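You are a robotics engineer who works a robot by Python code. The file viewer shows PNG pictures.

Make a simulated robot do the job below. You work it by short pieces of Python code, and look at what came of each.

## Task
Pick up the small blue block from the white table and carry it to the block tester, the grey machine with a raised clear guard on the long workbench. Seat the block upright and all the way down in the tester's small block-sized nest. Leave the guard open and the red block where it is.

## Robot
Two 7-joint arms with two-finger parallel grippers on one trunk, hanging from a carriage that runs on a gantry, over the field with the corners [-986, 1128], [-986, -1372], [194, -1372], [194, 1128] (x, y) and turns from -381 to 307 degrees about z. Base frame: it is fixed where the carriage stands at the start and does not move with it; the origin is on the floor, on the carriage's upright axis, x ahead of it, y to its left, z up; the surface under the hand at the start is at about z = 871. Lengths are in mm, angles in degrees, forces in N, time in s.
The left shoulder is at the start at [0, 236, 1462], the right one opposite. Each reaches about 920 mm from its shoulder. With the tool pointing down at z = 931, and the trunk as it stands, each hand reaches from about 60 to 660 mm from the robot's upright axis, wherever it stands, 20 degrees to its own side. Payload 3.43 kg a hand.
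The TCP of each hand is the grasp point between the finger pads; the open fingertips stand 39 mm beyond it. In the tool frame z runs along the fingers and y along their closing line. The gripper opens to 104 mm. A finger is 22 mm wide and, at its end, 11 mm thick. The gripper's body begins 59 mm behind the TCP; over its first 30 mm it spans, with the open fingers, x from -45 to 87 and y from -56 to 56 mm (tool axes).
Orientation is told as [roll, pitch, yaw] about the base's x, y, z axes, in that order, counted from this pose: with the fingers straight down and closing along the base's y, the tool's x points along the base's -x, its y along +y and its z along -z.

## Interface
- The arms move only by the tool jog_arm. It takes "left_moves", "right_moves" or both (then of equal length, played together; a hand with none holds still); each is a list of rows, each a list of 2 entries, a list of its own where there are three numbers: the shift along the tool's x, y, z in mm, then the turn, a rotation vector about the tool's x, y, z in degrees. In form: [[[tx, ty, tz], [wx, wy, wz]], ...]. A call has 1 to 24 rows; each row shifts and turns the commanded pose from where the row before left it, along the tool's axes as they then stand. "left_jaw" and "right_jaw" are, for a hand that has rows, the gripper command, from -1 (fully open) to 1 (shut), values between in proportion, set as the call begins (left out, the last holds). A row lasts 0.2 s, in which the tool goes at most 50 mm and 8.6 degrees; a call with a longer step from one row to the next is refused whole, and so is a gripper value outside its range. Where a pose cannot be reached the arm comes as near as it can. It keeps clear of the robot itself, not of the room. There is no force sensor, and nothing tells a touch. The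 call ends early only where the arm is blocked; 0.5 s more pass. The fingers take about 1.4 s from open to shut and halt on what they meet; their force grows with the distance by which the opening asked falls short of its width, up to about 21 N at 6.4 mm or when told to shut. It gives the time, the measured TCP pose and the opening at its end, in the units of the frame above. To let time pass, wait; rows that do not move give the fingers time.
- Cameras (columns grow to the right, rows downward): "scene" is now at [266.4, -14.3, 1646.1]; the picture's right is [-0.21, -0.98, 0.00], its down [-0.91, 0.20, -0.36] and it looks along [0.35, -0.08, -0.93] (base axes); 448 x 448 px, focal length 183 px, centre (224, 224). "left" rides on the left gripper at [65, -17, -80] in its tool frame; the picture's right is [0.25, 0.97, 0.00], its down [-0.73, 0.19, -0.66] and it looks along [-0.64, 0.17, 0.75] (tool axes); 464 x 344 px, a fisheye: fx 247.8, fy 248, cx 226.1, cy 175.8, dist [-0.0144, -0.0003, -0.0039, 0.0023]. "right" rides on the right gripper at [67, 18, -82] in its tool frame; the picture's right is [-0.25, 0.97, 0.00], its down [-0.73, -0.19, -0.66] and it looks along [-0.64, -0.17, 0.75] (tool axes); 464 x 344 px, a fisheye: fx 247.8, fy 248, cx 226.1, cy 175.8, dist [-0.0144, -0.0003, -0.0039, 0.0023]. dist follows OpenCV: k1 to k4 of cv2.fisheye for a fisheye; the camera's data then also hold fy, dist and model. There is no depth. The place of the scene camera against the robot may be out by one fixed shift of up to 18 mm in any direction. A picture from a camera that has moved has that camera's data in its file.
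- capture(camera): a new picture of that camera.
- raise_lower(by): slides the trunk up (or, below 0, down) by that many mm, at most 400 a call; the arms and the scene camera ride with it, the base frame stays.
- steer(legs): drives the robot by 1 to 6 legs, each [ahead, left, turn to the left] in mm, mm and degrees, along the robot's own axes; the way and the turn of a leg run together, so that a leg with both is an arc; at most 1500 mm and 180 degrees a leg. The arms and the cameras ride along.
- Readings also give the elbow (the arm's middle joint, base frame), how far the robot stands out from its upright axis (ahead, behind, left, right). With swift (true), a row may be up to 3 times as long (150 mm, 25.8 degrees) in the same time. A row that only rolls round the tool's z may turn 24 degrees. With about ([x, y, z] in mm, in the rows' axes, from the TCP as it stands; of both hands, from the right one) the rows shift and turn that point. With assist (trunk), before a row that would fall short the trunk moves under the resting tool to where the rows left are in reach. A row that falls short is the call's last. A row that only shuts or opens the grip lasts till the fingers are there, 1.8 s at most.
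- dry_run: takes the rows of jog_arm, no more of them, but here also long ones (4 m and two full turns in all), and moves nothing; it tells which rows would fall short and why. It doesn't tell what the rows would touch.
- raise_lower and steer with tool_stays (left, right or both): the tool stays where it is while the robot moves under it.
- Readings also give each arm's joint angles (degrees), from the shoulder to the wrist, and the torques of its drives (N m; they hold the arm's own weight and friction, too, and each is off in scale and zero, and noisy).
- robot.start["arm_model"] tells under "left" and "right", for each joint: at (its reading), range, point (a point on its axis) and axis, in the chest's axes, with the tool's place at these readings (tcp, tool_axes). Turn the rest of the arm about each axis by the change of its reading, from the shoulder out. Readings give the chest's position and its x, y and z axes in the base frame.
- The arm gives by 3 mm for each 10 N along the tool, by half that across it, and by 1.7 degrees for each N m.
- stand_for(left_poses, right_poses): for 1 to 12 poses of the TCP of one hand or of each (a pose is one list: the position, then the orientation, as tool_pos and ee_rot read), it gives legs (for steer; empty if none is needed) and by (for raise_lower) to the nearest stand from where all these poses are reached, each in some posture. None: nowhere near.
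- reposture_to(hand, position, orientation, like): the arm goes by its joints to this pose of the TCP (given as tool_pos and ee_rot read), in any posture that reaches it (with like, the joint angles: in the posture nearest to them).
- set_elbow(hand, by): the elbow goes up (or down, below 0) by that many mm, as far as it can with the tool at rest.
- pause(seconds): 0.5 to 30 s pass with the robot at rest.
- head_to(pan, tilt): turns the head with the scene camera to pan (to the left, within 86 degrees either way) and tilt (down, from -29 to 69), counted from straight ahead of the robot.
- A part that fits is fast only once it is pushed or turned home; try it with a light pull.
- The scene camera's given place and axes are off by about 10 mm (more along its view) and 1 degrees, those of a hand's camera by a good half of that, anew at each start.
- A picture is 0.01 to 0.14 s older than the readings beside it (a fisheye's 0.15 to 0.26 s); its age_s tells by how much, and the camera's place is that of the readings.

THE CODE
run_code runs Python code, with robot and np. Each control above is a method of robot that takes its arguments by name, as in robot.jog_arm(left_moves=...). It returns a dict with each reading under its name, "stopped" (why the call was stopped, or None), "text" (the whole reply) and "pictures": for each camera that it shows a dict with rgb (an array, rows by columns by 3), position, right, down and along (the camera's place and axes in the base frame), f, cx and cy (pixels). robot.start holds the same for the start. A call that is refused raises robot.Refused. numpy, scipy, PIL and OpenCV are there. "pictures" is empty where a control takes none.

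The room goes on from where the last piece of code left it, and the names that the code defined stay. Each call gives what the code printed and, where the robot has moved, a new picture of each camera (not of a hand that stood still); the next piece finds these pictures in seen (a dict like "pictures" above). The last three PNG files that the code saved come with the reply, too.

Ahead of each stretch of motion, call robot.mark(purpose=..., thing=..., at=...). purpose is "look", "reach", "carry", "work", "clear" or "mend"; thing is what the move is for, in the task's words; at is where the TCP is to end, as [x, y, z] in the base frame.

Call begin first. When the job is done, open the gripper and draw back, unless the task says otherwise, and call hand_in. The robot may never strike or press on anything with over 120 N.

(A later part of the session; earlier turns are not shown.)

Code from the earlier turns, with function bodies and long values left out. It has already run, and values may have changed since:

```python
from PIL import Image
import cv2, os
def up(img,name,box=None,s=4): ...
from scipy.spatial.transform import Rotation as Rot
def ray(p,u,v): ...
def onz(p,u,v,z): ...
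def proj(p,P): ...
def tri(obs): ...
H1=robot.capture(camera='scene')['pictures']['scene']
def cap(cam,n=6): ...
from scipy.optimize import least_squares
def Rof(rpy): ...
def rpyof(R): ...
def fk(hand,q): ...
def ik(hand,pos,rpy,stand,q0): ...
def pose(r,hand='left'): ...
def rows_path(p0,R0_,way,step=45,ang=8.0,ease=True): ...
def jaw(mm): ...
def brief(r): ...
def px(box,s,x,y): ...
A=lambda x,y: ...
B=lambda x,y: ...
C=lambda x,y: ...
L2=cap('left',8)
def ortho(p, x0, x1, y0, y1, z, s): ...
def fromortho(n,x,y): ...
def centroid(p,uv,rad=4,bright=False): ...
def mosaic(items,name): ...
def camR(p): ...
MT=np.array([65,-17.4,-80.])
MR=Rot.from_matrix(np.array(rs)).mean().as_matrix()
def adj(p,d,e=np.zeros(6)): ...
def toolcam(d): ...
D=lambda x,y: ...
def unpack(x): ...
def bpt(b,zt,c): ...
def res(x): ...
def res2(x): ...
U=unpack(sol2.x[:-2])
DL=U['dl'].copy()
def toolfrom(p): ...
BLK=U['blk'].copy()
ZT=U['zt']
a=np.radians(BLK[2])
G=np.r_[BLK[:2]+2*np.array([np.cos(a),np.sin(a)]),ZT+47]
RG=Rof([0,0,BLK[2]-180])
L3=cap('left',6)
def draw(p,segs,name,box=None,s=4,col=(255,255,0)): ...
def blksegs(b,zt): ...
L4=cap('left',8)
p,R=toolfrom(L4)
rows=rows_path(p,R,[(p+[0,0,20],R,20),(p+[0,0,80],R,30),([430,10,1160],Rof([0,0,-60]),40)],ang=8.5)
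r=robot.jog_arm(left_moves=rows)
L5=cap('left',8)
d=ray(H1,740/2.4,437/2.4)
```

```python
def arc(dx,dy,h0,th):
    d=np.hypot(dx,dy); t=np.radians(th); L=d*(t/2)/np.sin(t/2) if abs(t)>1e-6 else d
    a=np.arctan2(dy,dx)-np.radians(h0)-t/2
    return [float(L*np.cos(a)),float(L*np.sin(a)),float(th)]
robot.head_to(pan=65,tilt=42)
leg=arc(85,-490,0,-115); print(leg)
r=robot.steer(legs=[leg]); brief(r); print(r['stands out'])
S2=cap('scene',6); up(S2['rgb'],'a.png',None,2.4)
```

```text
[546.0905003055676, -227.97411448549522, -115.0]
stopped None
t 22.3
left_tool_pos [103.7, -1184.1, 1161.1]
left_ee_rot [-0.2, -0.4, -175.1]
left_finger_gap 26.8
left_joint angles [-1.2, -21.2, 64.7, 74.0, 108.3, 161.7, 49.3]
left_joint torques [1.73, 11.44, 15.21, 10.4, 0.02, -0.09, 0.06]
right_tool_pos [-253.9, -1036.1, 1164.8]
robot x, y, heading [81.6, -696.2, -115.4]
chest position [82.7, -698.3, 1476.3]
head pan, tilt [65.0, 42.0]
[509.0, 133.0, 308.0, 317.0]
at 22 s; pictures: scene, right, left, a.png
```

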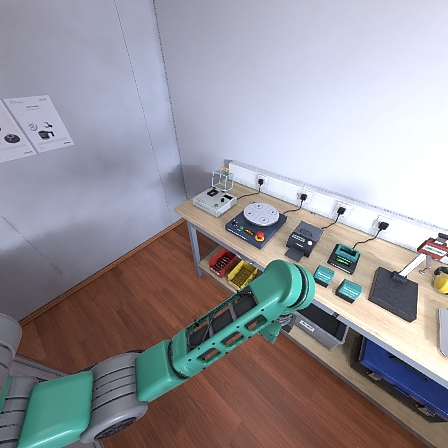

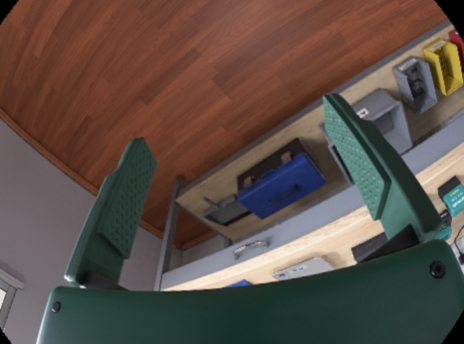

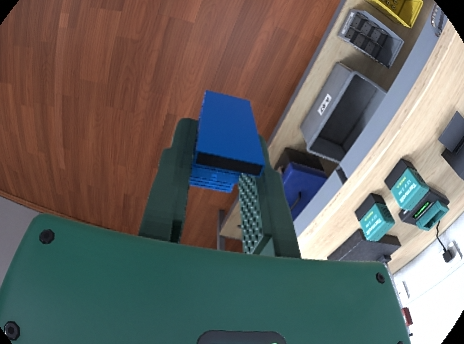

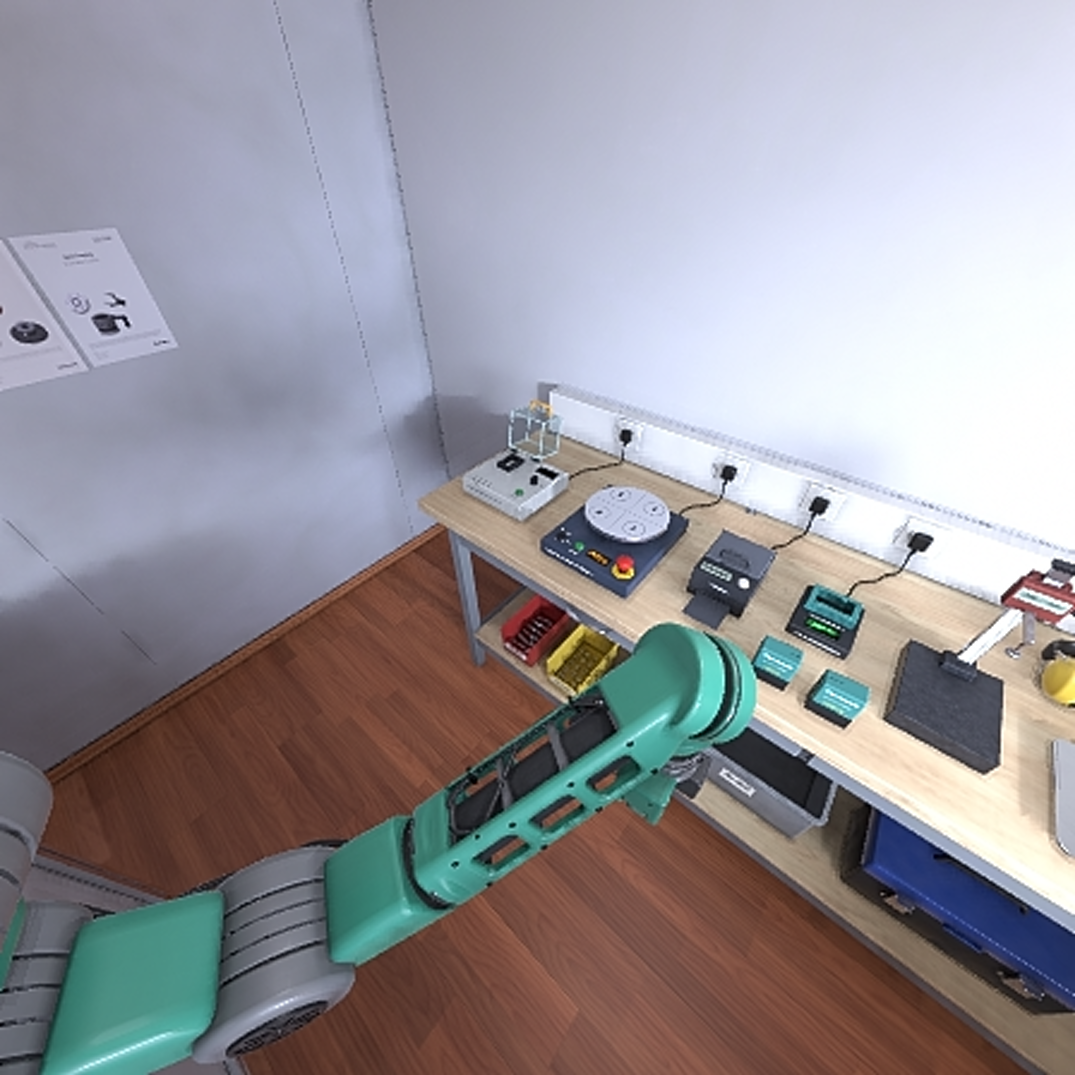

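```python
up(S2['rgb'],'b.png',(188,160,244,220),16)
E=lambda x,y:(H1,(x+.5)/2.4-.5,(y+.5)/2.4-.5)
Fq=lambda x,y:(S2,(x+.5)/2.4-.5,(y+.5)/2.4-.5)
for n,o in dict(nest=[(H1,)+px((165,175),16,402,425),Fq(511,464)],green=[(H1,)+px((165,175),16,533,500),Fq(519,493)],corner=[(H1,)+px((165,175),16,28,680),Fq(418,502)],
   handle=[(H1,)+px((165,175),16,460,135),Fq(541,403)],estop=[E(569,506),Fq(625,563)],standtop=[E(742,440),Fq(1063,566)],printer=[E(620,484),Fq(738,548)],plug=[E(519,455),Fq(626,436)]).items():
    print(n,*tri(o))
```

```text
nest [  890.83 -1814.3    954.79] [array([-0., -0.]), array([-0.,  0.])]
green [  771.19 -1717.67   953.06] [array([0., 0.]), array([-0., -0.])]
corner [ 1039.61 -1550.8    887.56] [array([0.1, 0.1]), array([-0.1, -0.1])]
handle [  884.18 -1953.49  1108.27] [array([-0. , -0.1]), array([0. , 0.1])]
estop [  375.85 -1652.9    967.37] [array([-0.3, -0.2]), array([0.3, 0.5])]
standtop [ -270.1  -1907.76  1184.62] [array([ 0.1, -0. ]), array([-0.4, -0. ])]
printer [  186.27 -1840.23   995.  ] [array([-0.3, -0.2]), array([0.4, 0.5])]
plug [  681.08 -2150.7    982.57] [array([-0.1, -0.1]), array([0.1, 0.2])]
at 22 s; pictures: b.png
```

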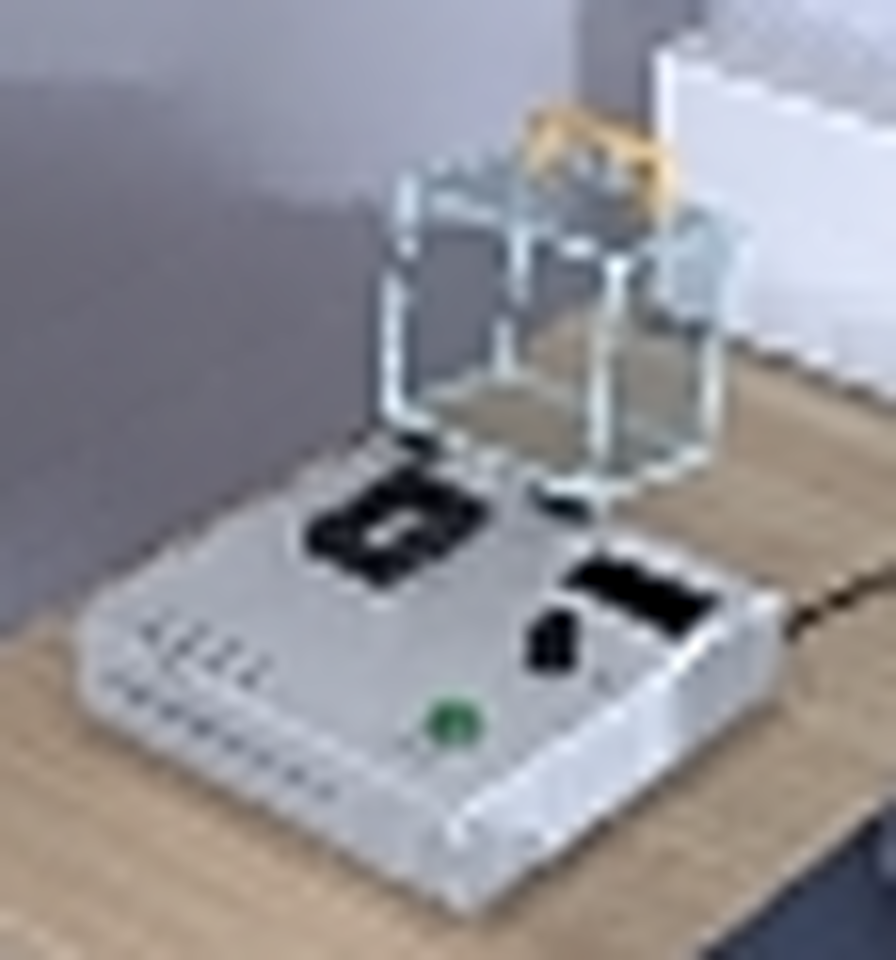

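```python
robot.mark(purpose='carry',thing='blue block',at=[891,-1814,990])
x,y,h=r['robot x, y, heading']
leg=arc(186-x,-1360-y,h,0); print(leg)
r=robot.steer(legs=[leg]); brief(r); rB=r
S3=cap('scene',8); up(S3['rgb'],'a.png',None,2.4)
uv=proj(S3,[891,-1814,955])[0]; print(uv)
b3=(int(uv[0])-40,int(uv[1])-50,int(uv[0])+45,int(uv[1])+45); print(b3); up(S3['rgb'],'b.png',b3,11)
```

```text
[554.8531394753707, 379.03534612793675, 0.0]
stopped None
t 26.1
left_tool_pos [210.1, -1849.7, 1160.8]
left_ee_rot [-0.2, -0.5, -174.9]
left_finger_gap 26.8
left_joint angles [-1.2, -21.2, 64.7, 74.0, 108.3, 161.7, 49.3]
left_joint torques [1.45, 11.31, 15.0, 10.47, -0.01, -0.18, 0.09]
right_tool_pos [-147.9, -1701.2, 1165.0]
robot x, y, heading [184.3, -1362.7, -115.1]
chest position [187.7, -1363.6, 1475.6]
head pan, tilt [65.0, 42.0]
[141.27 253.18]
(101, 203, 186, 298)
at 26 s; pictures: scene, right, left, a.png, b.png
```

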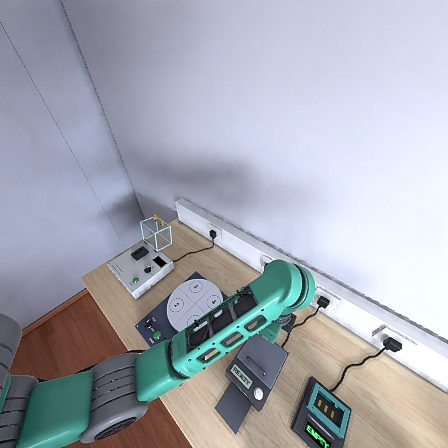

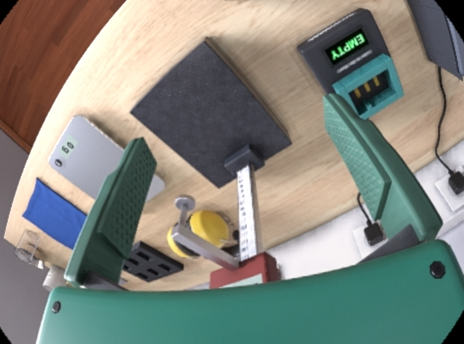

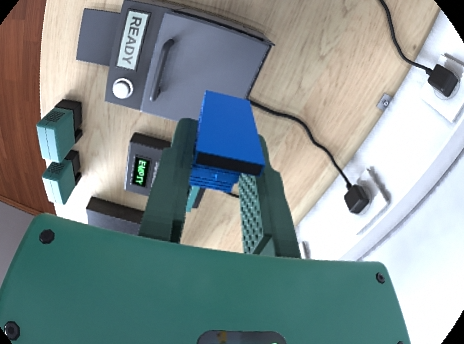

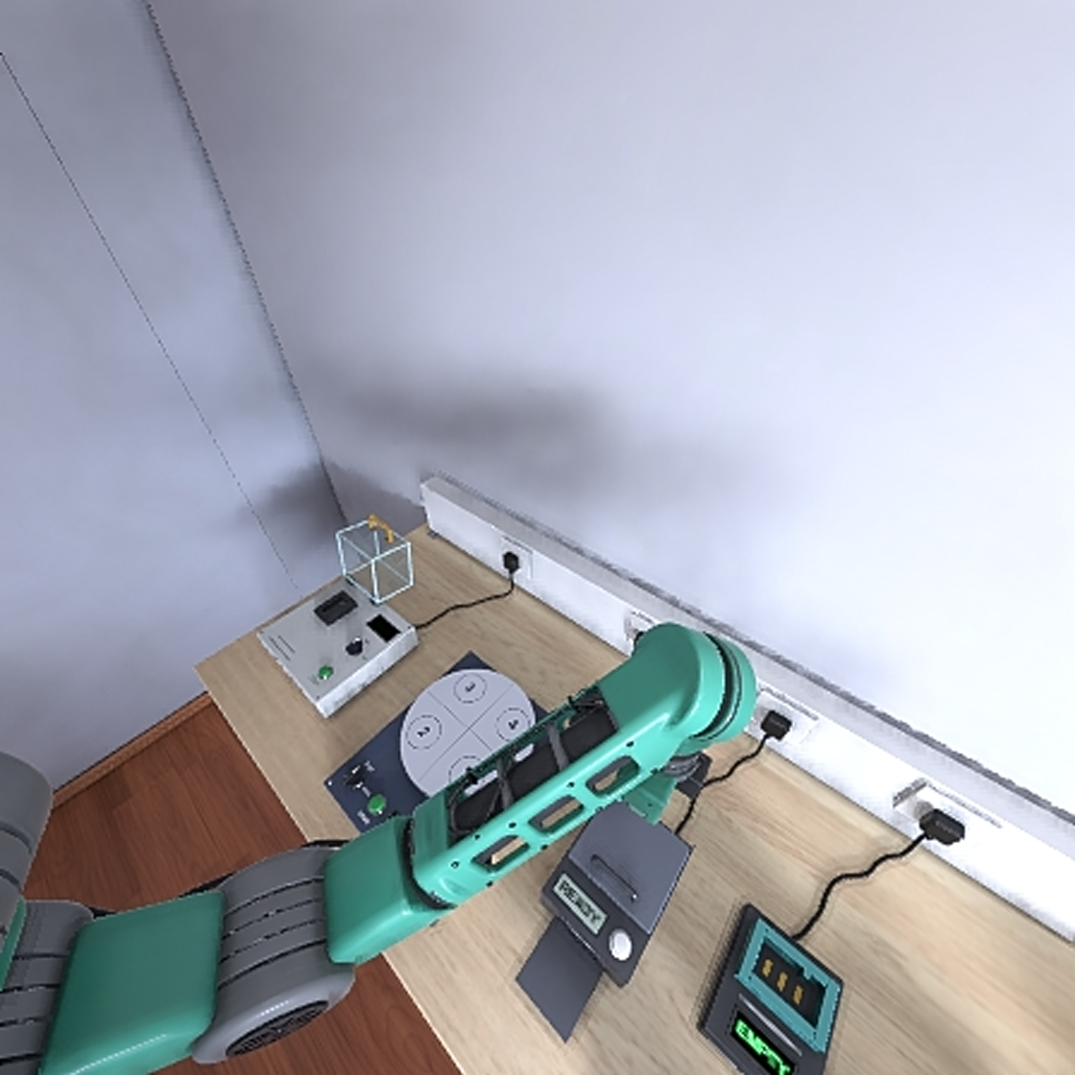

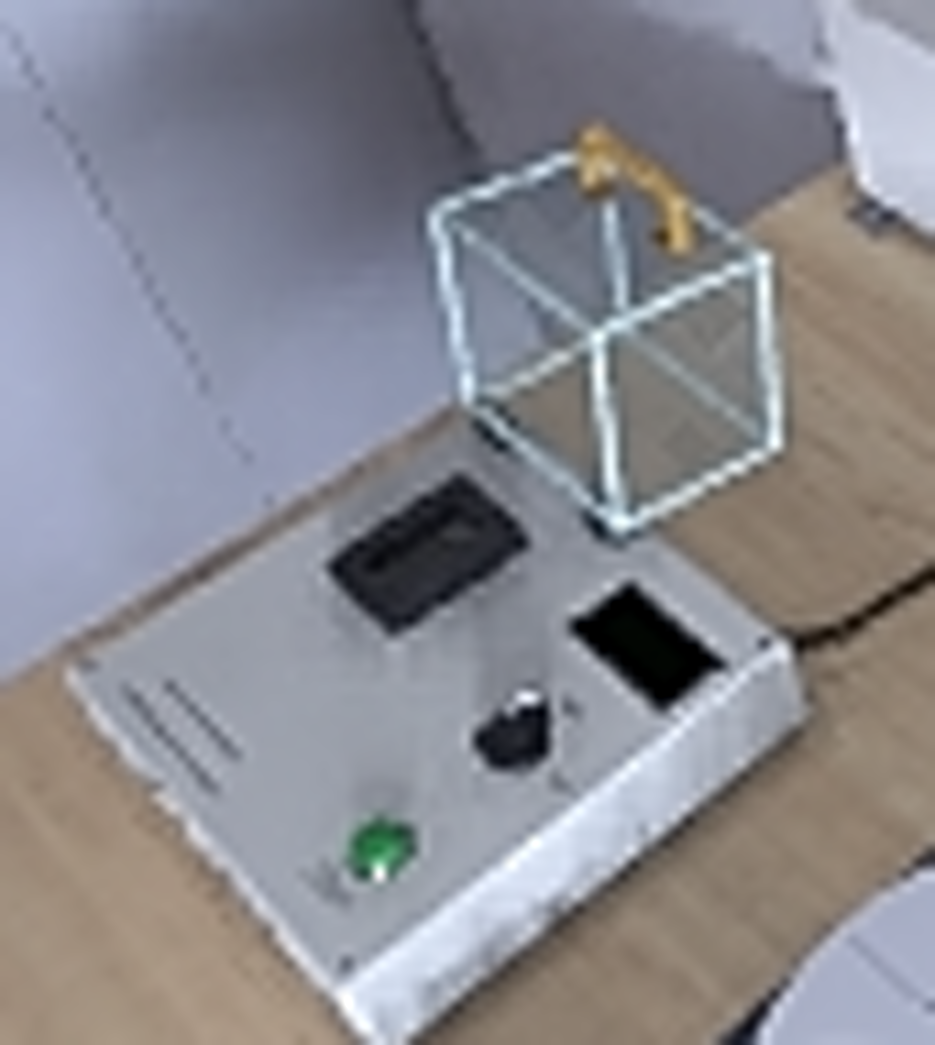

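```python
G3=lambda x,y:(S3,)+px(b3,11,x,y)
G2=lambda x,y:(S2,)+px((188,160),16,x,y)
for n,o in dict(gTL=[G3(438,213),G2(408,180)],gTR=[G3(600,337),G2(617,262)],gBL=[G3(470,402),G2(397,412)],gBR=[G3(620,528),G2(595,492)],gTRb=[G3(765,258),G2(728,222)],gBRb=[G3(777,447),G2(712,455)],
   green=[G3(382,848),G2(453,722)],knob=[G3(515,733),G2(553,645)],tFL=[G3(65,675),G2(80,615)],tFR=[G3(338,992),G2(452,835)],tBR=[G3(790,645),G2(780,603)],
   nFL=[G3(325,565),G2(302,535)],nBL=[G3(462,470),G2(403,462)],nFRb=[G3(393,637),G2(380,590)],nBRb=[G3(532,540),G2(492,515)]).items():
    print(n,*tri(o))
for z in (950,960):
    print(z,[onz(*G3(*c),z) for c in ((325,565),(462,470),(358,566),(452,502))])
```

```text
gTL [  947.39 -1888.45  1089.06] [array([0., 0.]), array([-0., -0.])]
gTR [  822.46 -1889.76  1087.85] [array([-0. , -0.1]), array([0., 0.])]
gBL [  943.15 -1867.72   979.84] [array([0.3, 0.3]), array([-0.2, -0.2])]
gBR [  816.85 -1866.99   983.86] [array([0.1, 0.1]), array([-0.1, -0.1])]
gTRb [  825.82 -1976.08  1072.31] [array([-0.1, -0.1]), array([0.1, 0.1])]
gBRb [  815.44 -1952.32   966.18] [array([0.3, 0.3]), array([-0.2, -0.2])]
green [  766.4  -1711.2    962.97] [array([0.1, 0.1]), array([-0.1, -0.1])]
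knob [  766.5  -1776.34   969.51] [array([0.3, 0.3]), array([-0.2, -0.2])]
tFL [  952.95 -1666.67   961.29] [array([0.2, 0.2]), array([-0.1, -0.2])]
tFR [  730.99 -1667.97   947.33] [array([0.5, 0.4]), array([-0.3, -0.3])]
tBR [  724.09 -1886.13   954.05] [array([0.4, 0.4]), array([-0.3, -0.2])]
nFL [  914.96 -1771.49   968.21] [array([0.3, 0.3]), array([-0.2, -0.2])]
nBL [  915.81 -1843.04   972.64] [array([0.1, 0.1]), array([-0.1, -0.1])]
nFRb [  865.77 -1772.08   957.19] [array([0.1, 0.1]), array([-0.1, -0. ])]
nBRb [  858.45 -1842.02   966.45] [array([0. , 0.1]), array([-0., -0.])]
950 [array([  936.04, -1775.11,   950.  ]), array([  939.81, -1849.77,   950.  ]), array([  923.52, -1784.86,   950.  ]), array([  925.  , -1835.21,   950.  ])]
960 [array([  925.9 , -1773.16,   960.  ]), array([  929.62, -1846.82,   960.  ]), array([  913.54, -1782.77,   960.  ]), array([  915.  , -1832.46,   960.  ])]
at 26 s; pictures: none, as the robot has not moved
```

```python
p,R=pose(r)
W1=np.array([818,-1800,1110.])
rows=rows_path(p,R,[([700,-1795,1140],Rof([0,0,-102]),48),(W1,Rof([0,0,-90]),35)],ang=8.0)
d=robot.dry_run(left_moves=rows+rows_path(W1,Rof([0,0,-90]),[([890,-1806,1060],Rof([0,0,-90])),([890,-1806,995],Rof([0,0,-90]))])); print(len(rows),d['text'])
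if 'every row is in reach' in d['text']:
    r=robot.jog_arm(left_moves=rows); brief(r); rL6=r
    L6=cap('left',10); up(L6['rgb'],'a.png',None,2.5)
    uv=proj(adj(L6,DL),[890,-1808,968])[0]; b6=(int(uv[0])-55,max(0,int(uv[1])-55),int(uv[0])+55,int(uv[1])+55); print(b6); up(L6['rgb'],'b.png',b6,10)
```

```text
15 every row is in reach
stopped None
t 30.2
left_tool_pos [817.7, -1800.2, 1110.8]
left_ee_rot [0.1, 0.2, -90.1]
left_finger_gap 26.8
left_joint angles [75.9, 8.8, 37.4, 62.7, 125.8, 140.1, 74.9]
left_joint torques [1.16, 16.65, 15.89, 10.85, -0.09, -0.07, 0.1]
right_tool_pos [-148.1, -1701.8, 1165.0]
robot x, y, heading [184.3, -1363.1, -115.1]
chest position [188.2, -1363.9, 1484.0]
head pan, tilt [65.0, 42.0]
(229, 47, 339, 157)
at 30 s; pictures: scene, left, a.png, b.png
```

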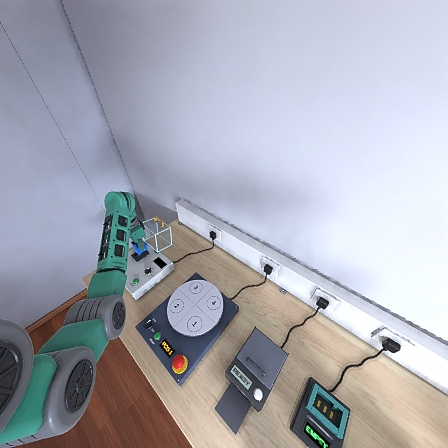

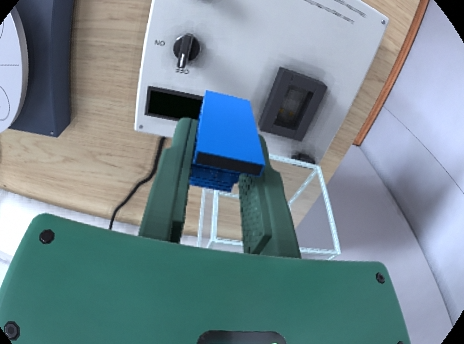

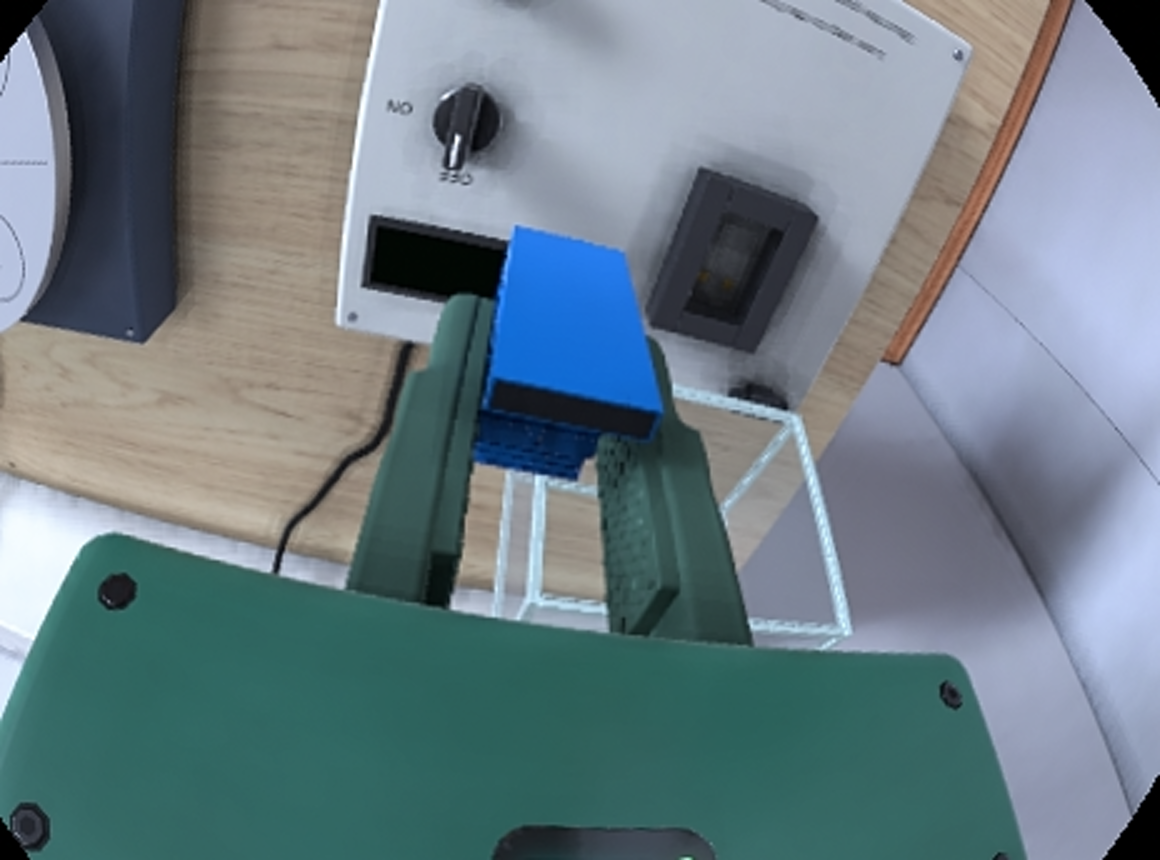

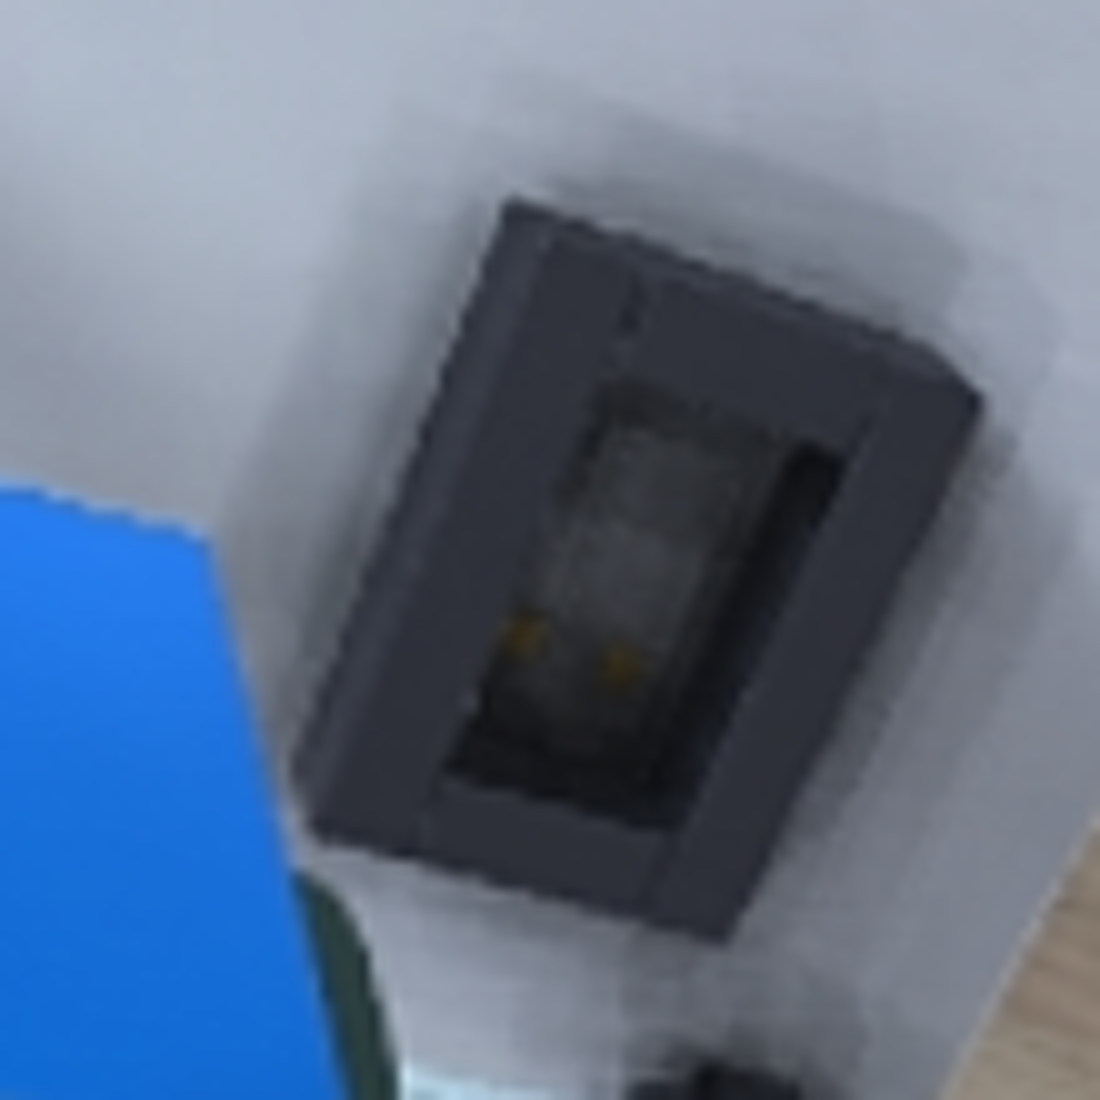

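```python
C6=adj(L6,DL)
N6=lambda x,y:px(b6,10,x,y)
pts6=dict(oFL=(550,232),oFR=(985,397),oBR=(730,945),oBL=(315,840),iFL=(603,375),iFR=(850,460),iBR=(680,833),iBL=(440,772),bFL=(508,197),bFR=(925,342),bBL=(290,775),p1=(523,636),p2=(621,665))
for z in (955,962,968,975):
    print(z,{k:onz(C6,*N6(*v),z)[:2].round(1).tolist() for k,v in pts6.items()})
g=np.clip((L6['rgb'].astype(float)/110)**0.8*255,0,255).astype(np.uint8)
up(g,'a.png',(250,58,335,148),12)
print(toolfrom(L6)[0],rpyof(toolfrom(L6)[1]))
print(tri([(C6,848/2.5,633/2.5),G3(438,213),G2(408,180)]))
```

```text
955 {'oFL': [880.0, -1777.8], 'oFR': [934.1, -1778.5], 'oBR': [934.8, -1854.2], 'oBL': [880.0, -1854.8], 'iFL': [891.2, -1791.1], 'iFR': [922.0, -1791.1], 'iBR': [922.0, -1841.5], 'iBL': [891.0, -1842.2], 'bFL': [874.5, -1775.6], 'bFR': [924.6, -1775.1], 'bBL': [874.4, -1847.4], 'p1': [894.0, -1823.1], 'p2': [906.3, -1823.1]}
962 {'oFL': [877.8, -1776.4], 'oFR': [930.4, -1777.1], 'oBR': [931.0, -1850.7], 'oBL': [877.8, -1851.2], 'iFL': [888.7, -1789.4], 'iFR': [918.6, -1789.4], 'iBR': [918.6, -1838.4], 'iBL': [888.5, -1839.0], 'bFL': [872.4, -1774.3], 'bFR': [921.1, -1773.8], 'bBL': [872.3, -1844.1], 'p1': [891.4, -1820.5], 'p2': [903.4, -1820.5]}
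968 {'oFL': [875.9, -1775.3], 'oFR': [927.2, -1775.9], 'oBR': [927.8, -1847.7], 'oBL': [875.9, -1848.2], 'iFL': [886.5, -1787.9], 'iFR': [915.7, -1787.9], 'iBR': [915.7, -1835.6], 'iBL': [886.3, -1836.3], 'bFL': [870.6, -1773.2], 'bFR': [918.1, -1772.7], 'bBL': [870.5, -1841.2], 'p1': [889.2, -1818.2], 'p2': [900.8, -1818.2]}
975 {'oFL': [873.7, -1773.9], 'oFR': [923.5, -1774.5], 'oBR': [924.1, -1844.2], 'oBL': [873.7, -1844.7], 'iFL': [884.0, -1786.2], 'iFR': [912.3, -1786.1], 'iBR': [912.3, -1832.5], 'iBL': [883.8, -1833.1], 'bFL': [868.6, -1771.9], 'bFR': [914.7, -1771.4], 'bBL': [868.5, -1837.9], 'p1': [886.6, -1815.6], 'p2': [897.9, -1815.6]}
[  818.18 -1801.61  1110.48] [  0.17   0.24 -90.15]
(array([  953.09, -1889.4 ,  1088.24]), [array([-6. , -1.7]), array([-0.4, -0.4]), array([-0.5, -0.2])])
at 30 s; pictures: a.png
```

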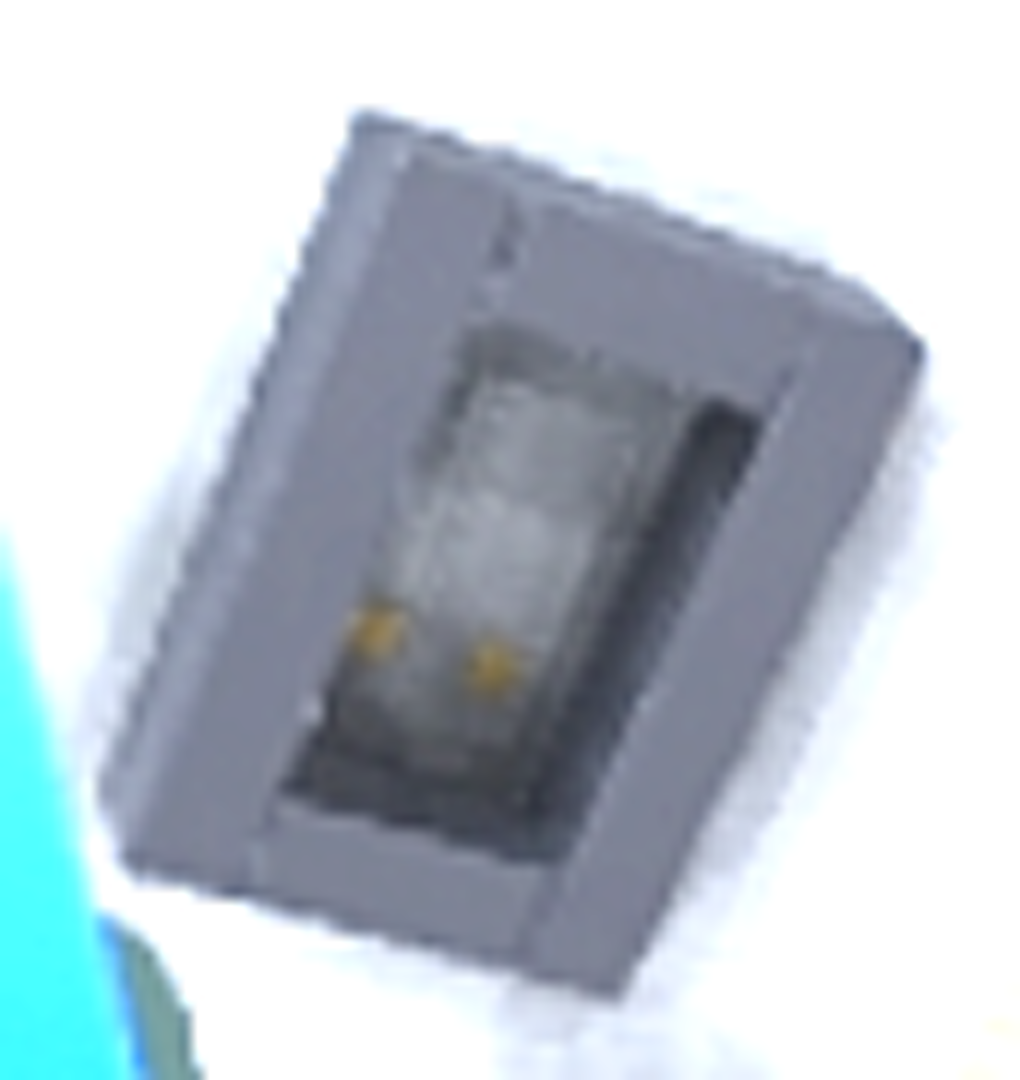

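```python
robot.mark(purpose='carry',thing='blue block',at=[901,-1810,998])
p,R=toolfrom(L6)
RN=Rof([0,0,-90.1])
rows=rows_path(p,R,[([880,-1808,1095],RN,35),([901,-1810,1070],RN,20)])
r=robot.jog_arm(left_moves=rows); brief(r); rL7=r
L7=cap('left',12); up(L7['rgb'],'a.png',None,2.5)
b7=(180,30,290,130)
g=np.clip((L7['rgb'].astype(float)/150)**0.8*255,0,255).astype(np.uint8); up(g,'b.png',b7,10)
print(toolfrom(L7)[0],rpyof(toolfrom(L7)[1]))
```

```text
stopped None
t 31.5
left_tool_pos [898.6, -1807.1, 1071.0]
left_ee_rot [0.0, 0.1, -90.1]
left_finger_gap 26.8
left_joint angles [80.3, 29.3, 21.4, 48.4, 137.4, 122.8, 82.1]
left_joint torques [1.07, 21.32, 16.22, 10.8, 0.01, -0.16, 0.12]
right_tool_pos [-148.3, -1701.7, 1165.0]
robot x, y, heading [184.3, -1363.1, -115.1]
chest position [187.5, -1363.7, 1478.0]
head pan, tilt [65.0, 42.0]
[  900.22 -1808.43  1069.98] [ -0.03   0.1  -90.22]
at 32 s; pictures: scene, left, a.png, b.png
```

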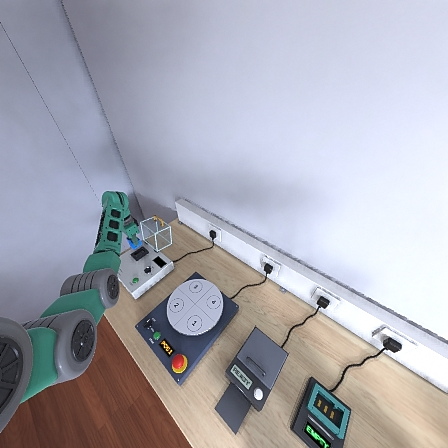

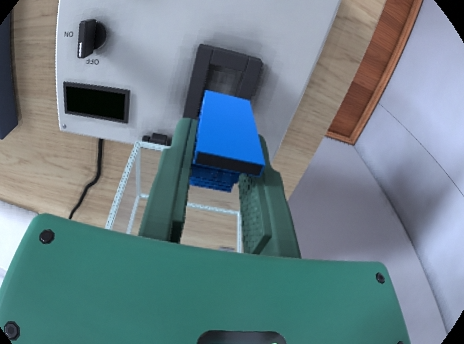

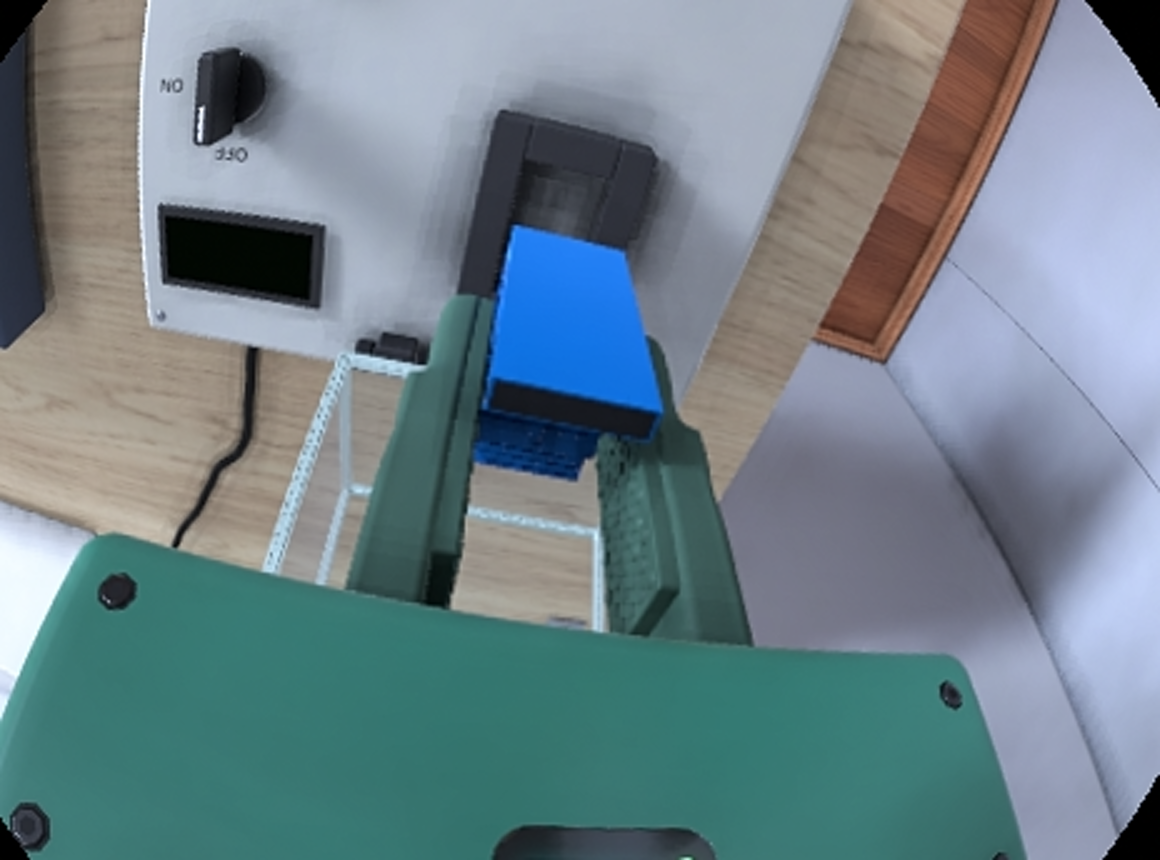

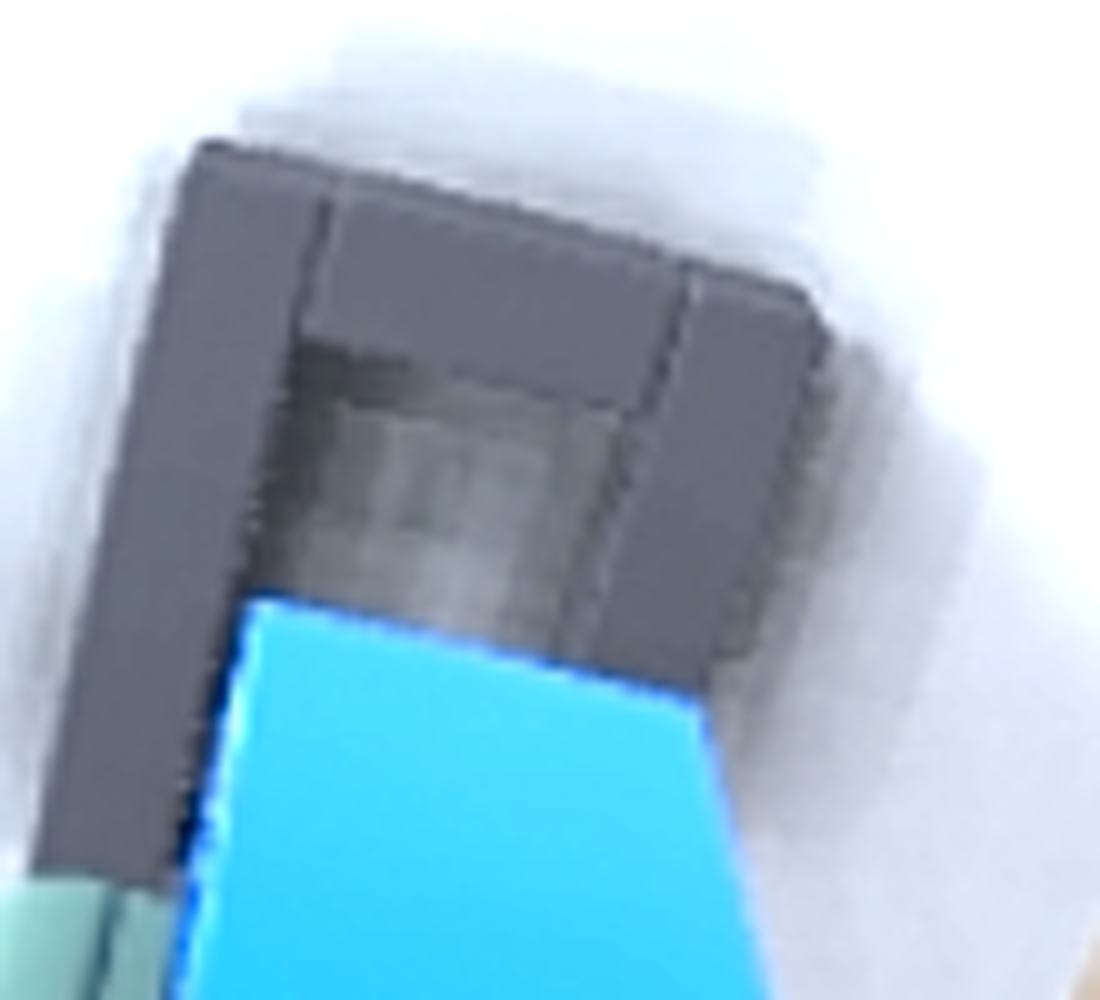

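```python
C7=adj(L7,DL); N7=lambda x,y:px(b7,10,x,y); M6=lambda x,y:px((250,58),12,x,y)
mosaic([(L7,(190,80,275,200),9)],'a.png')
pairs=dict(iFL=(M6(478,320),N7(295,337)),iFR=(M6(767,418),N7(643,418)),oFR=(M6(928,345),N7(835,335)),bFL=(M6(357,108),N7(203,140)),bFR=(M6(858,282),N7(805,287)),oFL=(M6(413,153),N7(185,175)))
for k,(a_,b_) in pairs.items(): print(k,*tri([(C6,)+a_,(C7,)+b_]))
s6=centroid(L6,(352/2.5,317/2.5),3); s7=centroid(L7,(160/2.5,316/2.5),3); print('screw',tri([(C6,*s6),(C7,*s7)]))
print('guard',onz(C7,344/2.5,360/2.5,975),onz(C6,795/2.5,420/2.5,975),onz(C6,848/2.5,633/2.5,1083))
```

```text
iFL [  885.71 -1785.98   971.58] [array([ 0.3, -0.9]), array([-0.3,  1.2])]
iFR [  913.78 -1785.79   971.25] [array([ 0.3, -1. ]), array([-0.3,  1.3])]
oFR [  926.88 -1775.12   968.15] [array([ 0.3, -0.8]), array([-0.3,  1. ])]
bFL [  874.38 -1774.85   955.32] [array([ 0.3, -0.9]), array([-0.3,  1.1])]
bFR [  926.91 -1775.28   950.4 ] [array([ 0.3, -0.8]), array([-0.3,  1. ])]
oFL [  874.55 -1773.97   974.  ] [array([ 0.2, -0.5]), array([-0.2,  0.6])]
screw (array([  742.6 , -1881.28,   955.11]), [array([ 0. , -0.6]), array([-0. ,  0.6])])
guard [  836.78 -1871.84   975.  ] [  962.57 -1874.05   975.  ] [  969.82 -1899.13  1083.  ]
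at 32 s; pictures: a.png
```

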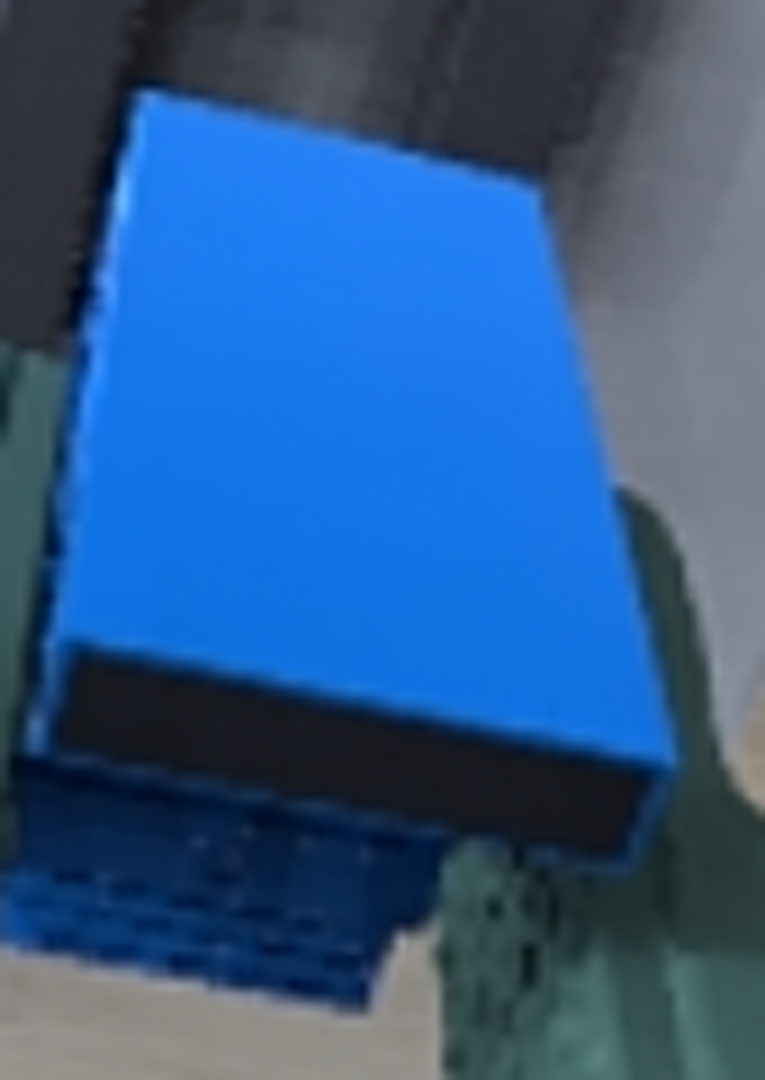

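```python
TC=toolcam(DL)
K7=lambda x,y:px((190,80),9,x,y)
HB=[(K7(133,88),(1,-1,0)),(K7(541,183),(1,1,0)),(K7(56,632),(1,-1,64.5)),(K7(679,768),(1,1,64.5)),(K7(368,1013),(-1,1,32.2))]
def hb(x,c):
    Rb=Rot.from_rotvec(np.radians(x[3:6])).as_matrix(); return x[:3]+Rb@np.array([c[0]*x[6]/2,c[1]*x[7]/2,-c[2]*x[8]])
def rb(x): return np.r_[np.concatenate([(proj(TC,hb(x,c))[0]-uv)/.4 for uv,c in HB]),(x[2]-46.8)/.8,x[3]/.3,x[4]/.5,x[5]/.5,(x[6]-46.1)/.4,(x[7]-26.8)/.3,(x[8]-1)/.015,x[1]/.7]
sb=least_squares(rb,[-2,0,47,0,0,0,46,26.8,1]); XB=sb.x; print('block in tool',XB,sb.fun.round(1))
# nest: cx,cy,yaw,ztop,zbase,Wi,Li,Wo,Lo
def npt(n,k):
    a=np.radians(n[2]); ex=np.array([np.cos(a),np.sin(a)]); ey=np.array([-ex[1],ex[0]])
    sx={'L':-1,'R':1}[k[2]]; sy={'F':1,'B':-1}[k[1]]
    W,Ln=(n[5],n[6]) if k[0]=='i' else (n[7],n[8])
    return np.r_[n[:2]+ex*sx*W/2+ey*sy*Ln/2,n[4] if k[0]=='b' else n[3]]
NO={0:dict(iFL=M6(478,320),iFR=M6(767,418),iBR=M6(560,866),iBL=M6(278,795),oFR=M6(928,345),oFL=M6(413,153),oBR=M6(620,1003),oBL=M6(125,872),bFL=M6(357,108),bFR=M6(858,282),bBL=M6(97,790)),
    1:dict(iFL=N7(295,337),iFR=N7(643,418),oFR=N7(835,335),bFL=N7(203,140),bFR=N7(805,287),oFL=N7(188,170))}
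NV=[L6,L7]
def fitnest():
    def rn(x):
        n=x[:9]; e=x[9:].reshape(-1,6); o=[]
        for i,p in enumerate(NV):
            c=adj(p,DL,e[i])
            for k,uv in NO[i].items(): o+=list((proj(c,npt(n,k))[0]-uv)/.45)
        return np.r_[o,(e/[.8,.8,.7,.1,.1,.1]).ravel()]
    s=least_squares(rn,np.r_[900,-1811,0,970,954,29,48,51,72,np.zeros(6*len(NV))],loss='soft_l1')
    print('nest',s.x[:9],'\nsd',np.sqrt(np.diag(np.linalg.inv(s.jac.T@s.jac)))[:9],'\ne',s.x[9:].reshape(-1,6),'\nres',(s.fun[:-6*len(NV)]*.45).round(1))
    return s.x[:9],s.x[9:].reshape(-1,6)
NS,EE=fitnest()
def truetool(p,e):
    q=adj(p,np.zeros(6),e); return toolfrom(q)
def aim(n,h):
    Rb=Rot.from_rotvec(np.radians(XB[3:6])).as_matrix()
    Rt=Rof([0,0,-90+n[2]])@Rb.T
    return np.r_[n[:2],n[3]+h]-Rt@XB[:3],Rt
p,R=truetool(L7,EE[-1]); print(p,rpyof(R)); pa,Ra=aim(NS,9); print(pa,rpyof(Ra))
```

```text
block in tool [-2.69  0.07 45.78  0.2  -0.41 -0.14 46.45 27.2   1.  ] [ 2.1  0.2 -1.1  0.3 -0.8  0.7  0.5 -0.5 -0.5 -0.9 -1.3  0.7 -0.8 -0.3
  0.9  1.3 -0.   0.1]
nest [  899.87 -1809.6      0.06   971.92   955.95    28.05    47.7     50.98
    70.54] 
sd [1.13 1.65 0.25 3.77 4.02 0.65 0.89 0.97 1.2 ] 
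e [[ 0.11  0.8   0.09  0.04 -0.03  0.02]
 [-0.11 -0.8  -0.09 -0.03  0.01 -0.  ]] 
res [-0.1 -0.2 -0.  -0.   0.   0.5  0.5  0.   0.1  0.  -1.2  0.  -0.1 -0.1
 -0.2 -0.  -0.  -0.4  0.6  0.3  0.3 -0.1  0.4  0.1  0.4  0.5 -0.6 -0.3
  0.1 -0.3 -0.4  0.  -0.1  0.1]
[  900.09 -1809.27  1069.93] [ -0.04   0.07 -90.22]
[  899.64 -1807.24  1026.71] [  0.2    0.41 -90.08]
at 32 s; pictures: none, as the robot has not moved
```

```python
Ra=Rof([0.1,0.2,-90.08])
rows=rows_path(p,R,[([900.0,-1808,1040],Ra,18),([900.0,-1808,1028],Ra,12)])
r=robot.jog_arm(left_moves=rows); brief(r); rL8=r
L8=cap('left',12); up(L8['rgb'],'a.png',None,2.5)
b8=(180,50,290,140)
g=np.clip((L8['rgb'].astype(float)/170)**0.8*255,0,255).astype(np.uint8); up(g,'b.png',b8,10)
print(toolfrom(L8)[0],rpyof(toolfrom(L8)[1]))
```

```text
stopped None
t 32.6
left_tool_pos [900.4, -1807.5, 1028.5]
left_ee_rot [0.0, 0.1, -90.1]
left_finger_gap 26.8
left_joint angles [80.4, 31.0, 16.4, 46.1, 142.2, 114.4, 86.7]
left_joint torques [1.64, 20.28, 16.43, 11.09, -0.09, -0.01, 0.04]
right_tool_pos [-148.1, -1701.8, 1165.0]
robot x, y, heading [184.3, -1363.1, -115.1]
chest position [187.7, -1363.8, 1478.0]
head pan, tilt [65.0, 42.0]
[  898.79 -1806.72  1026.79] [  0.04   0.11 -90.23]
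at 33 s; pictures: scene, left, a.png, b.png
```

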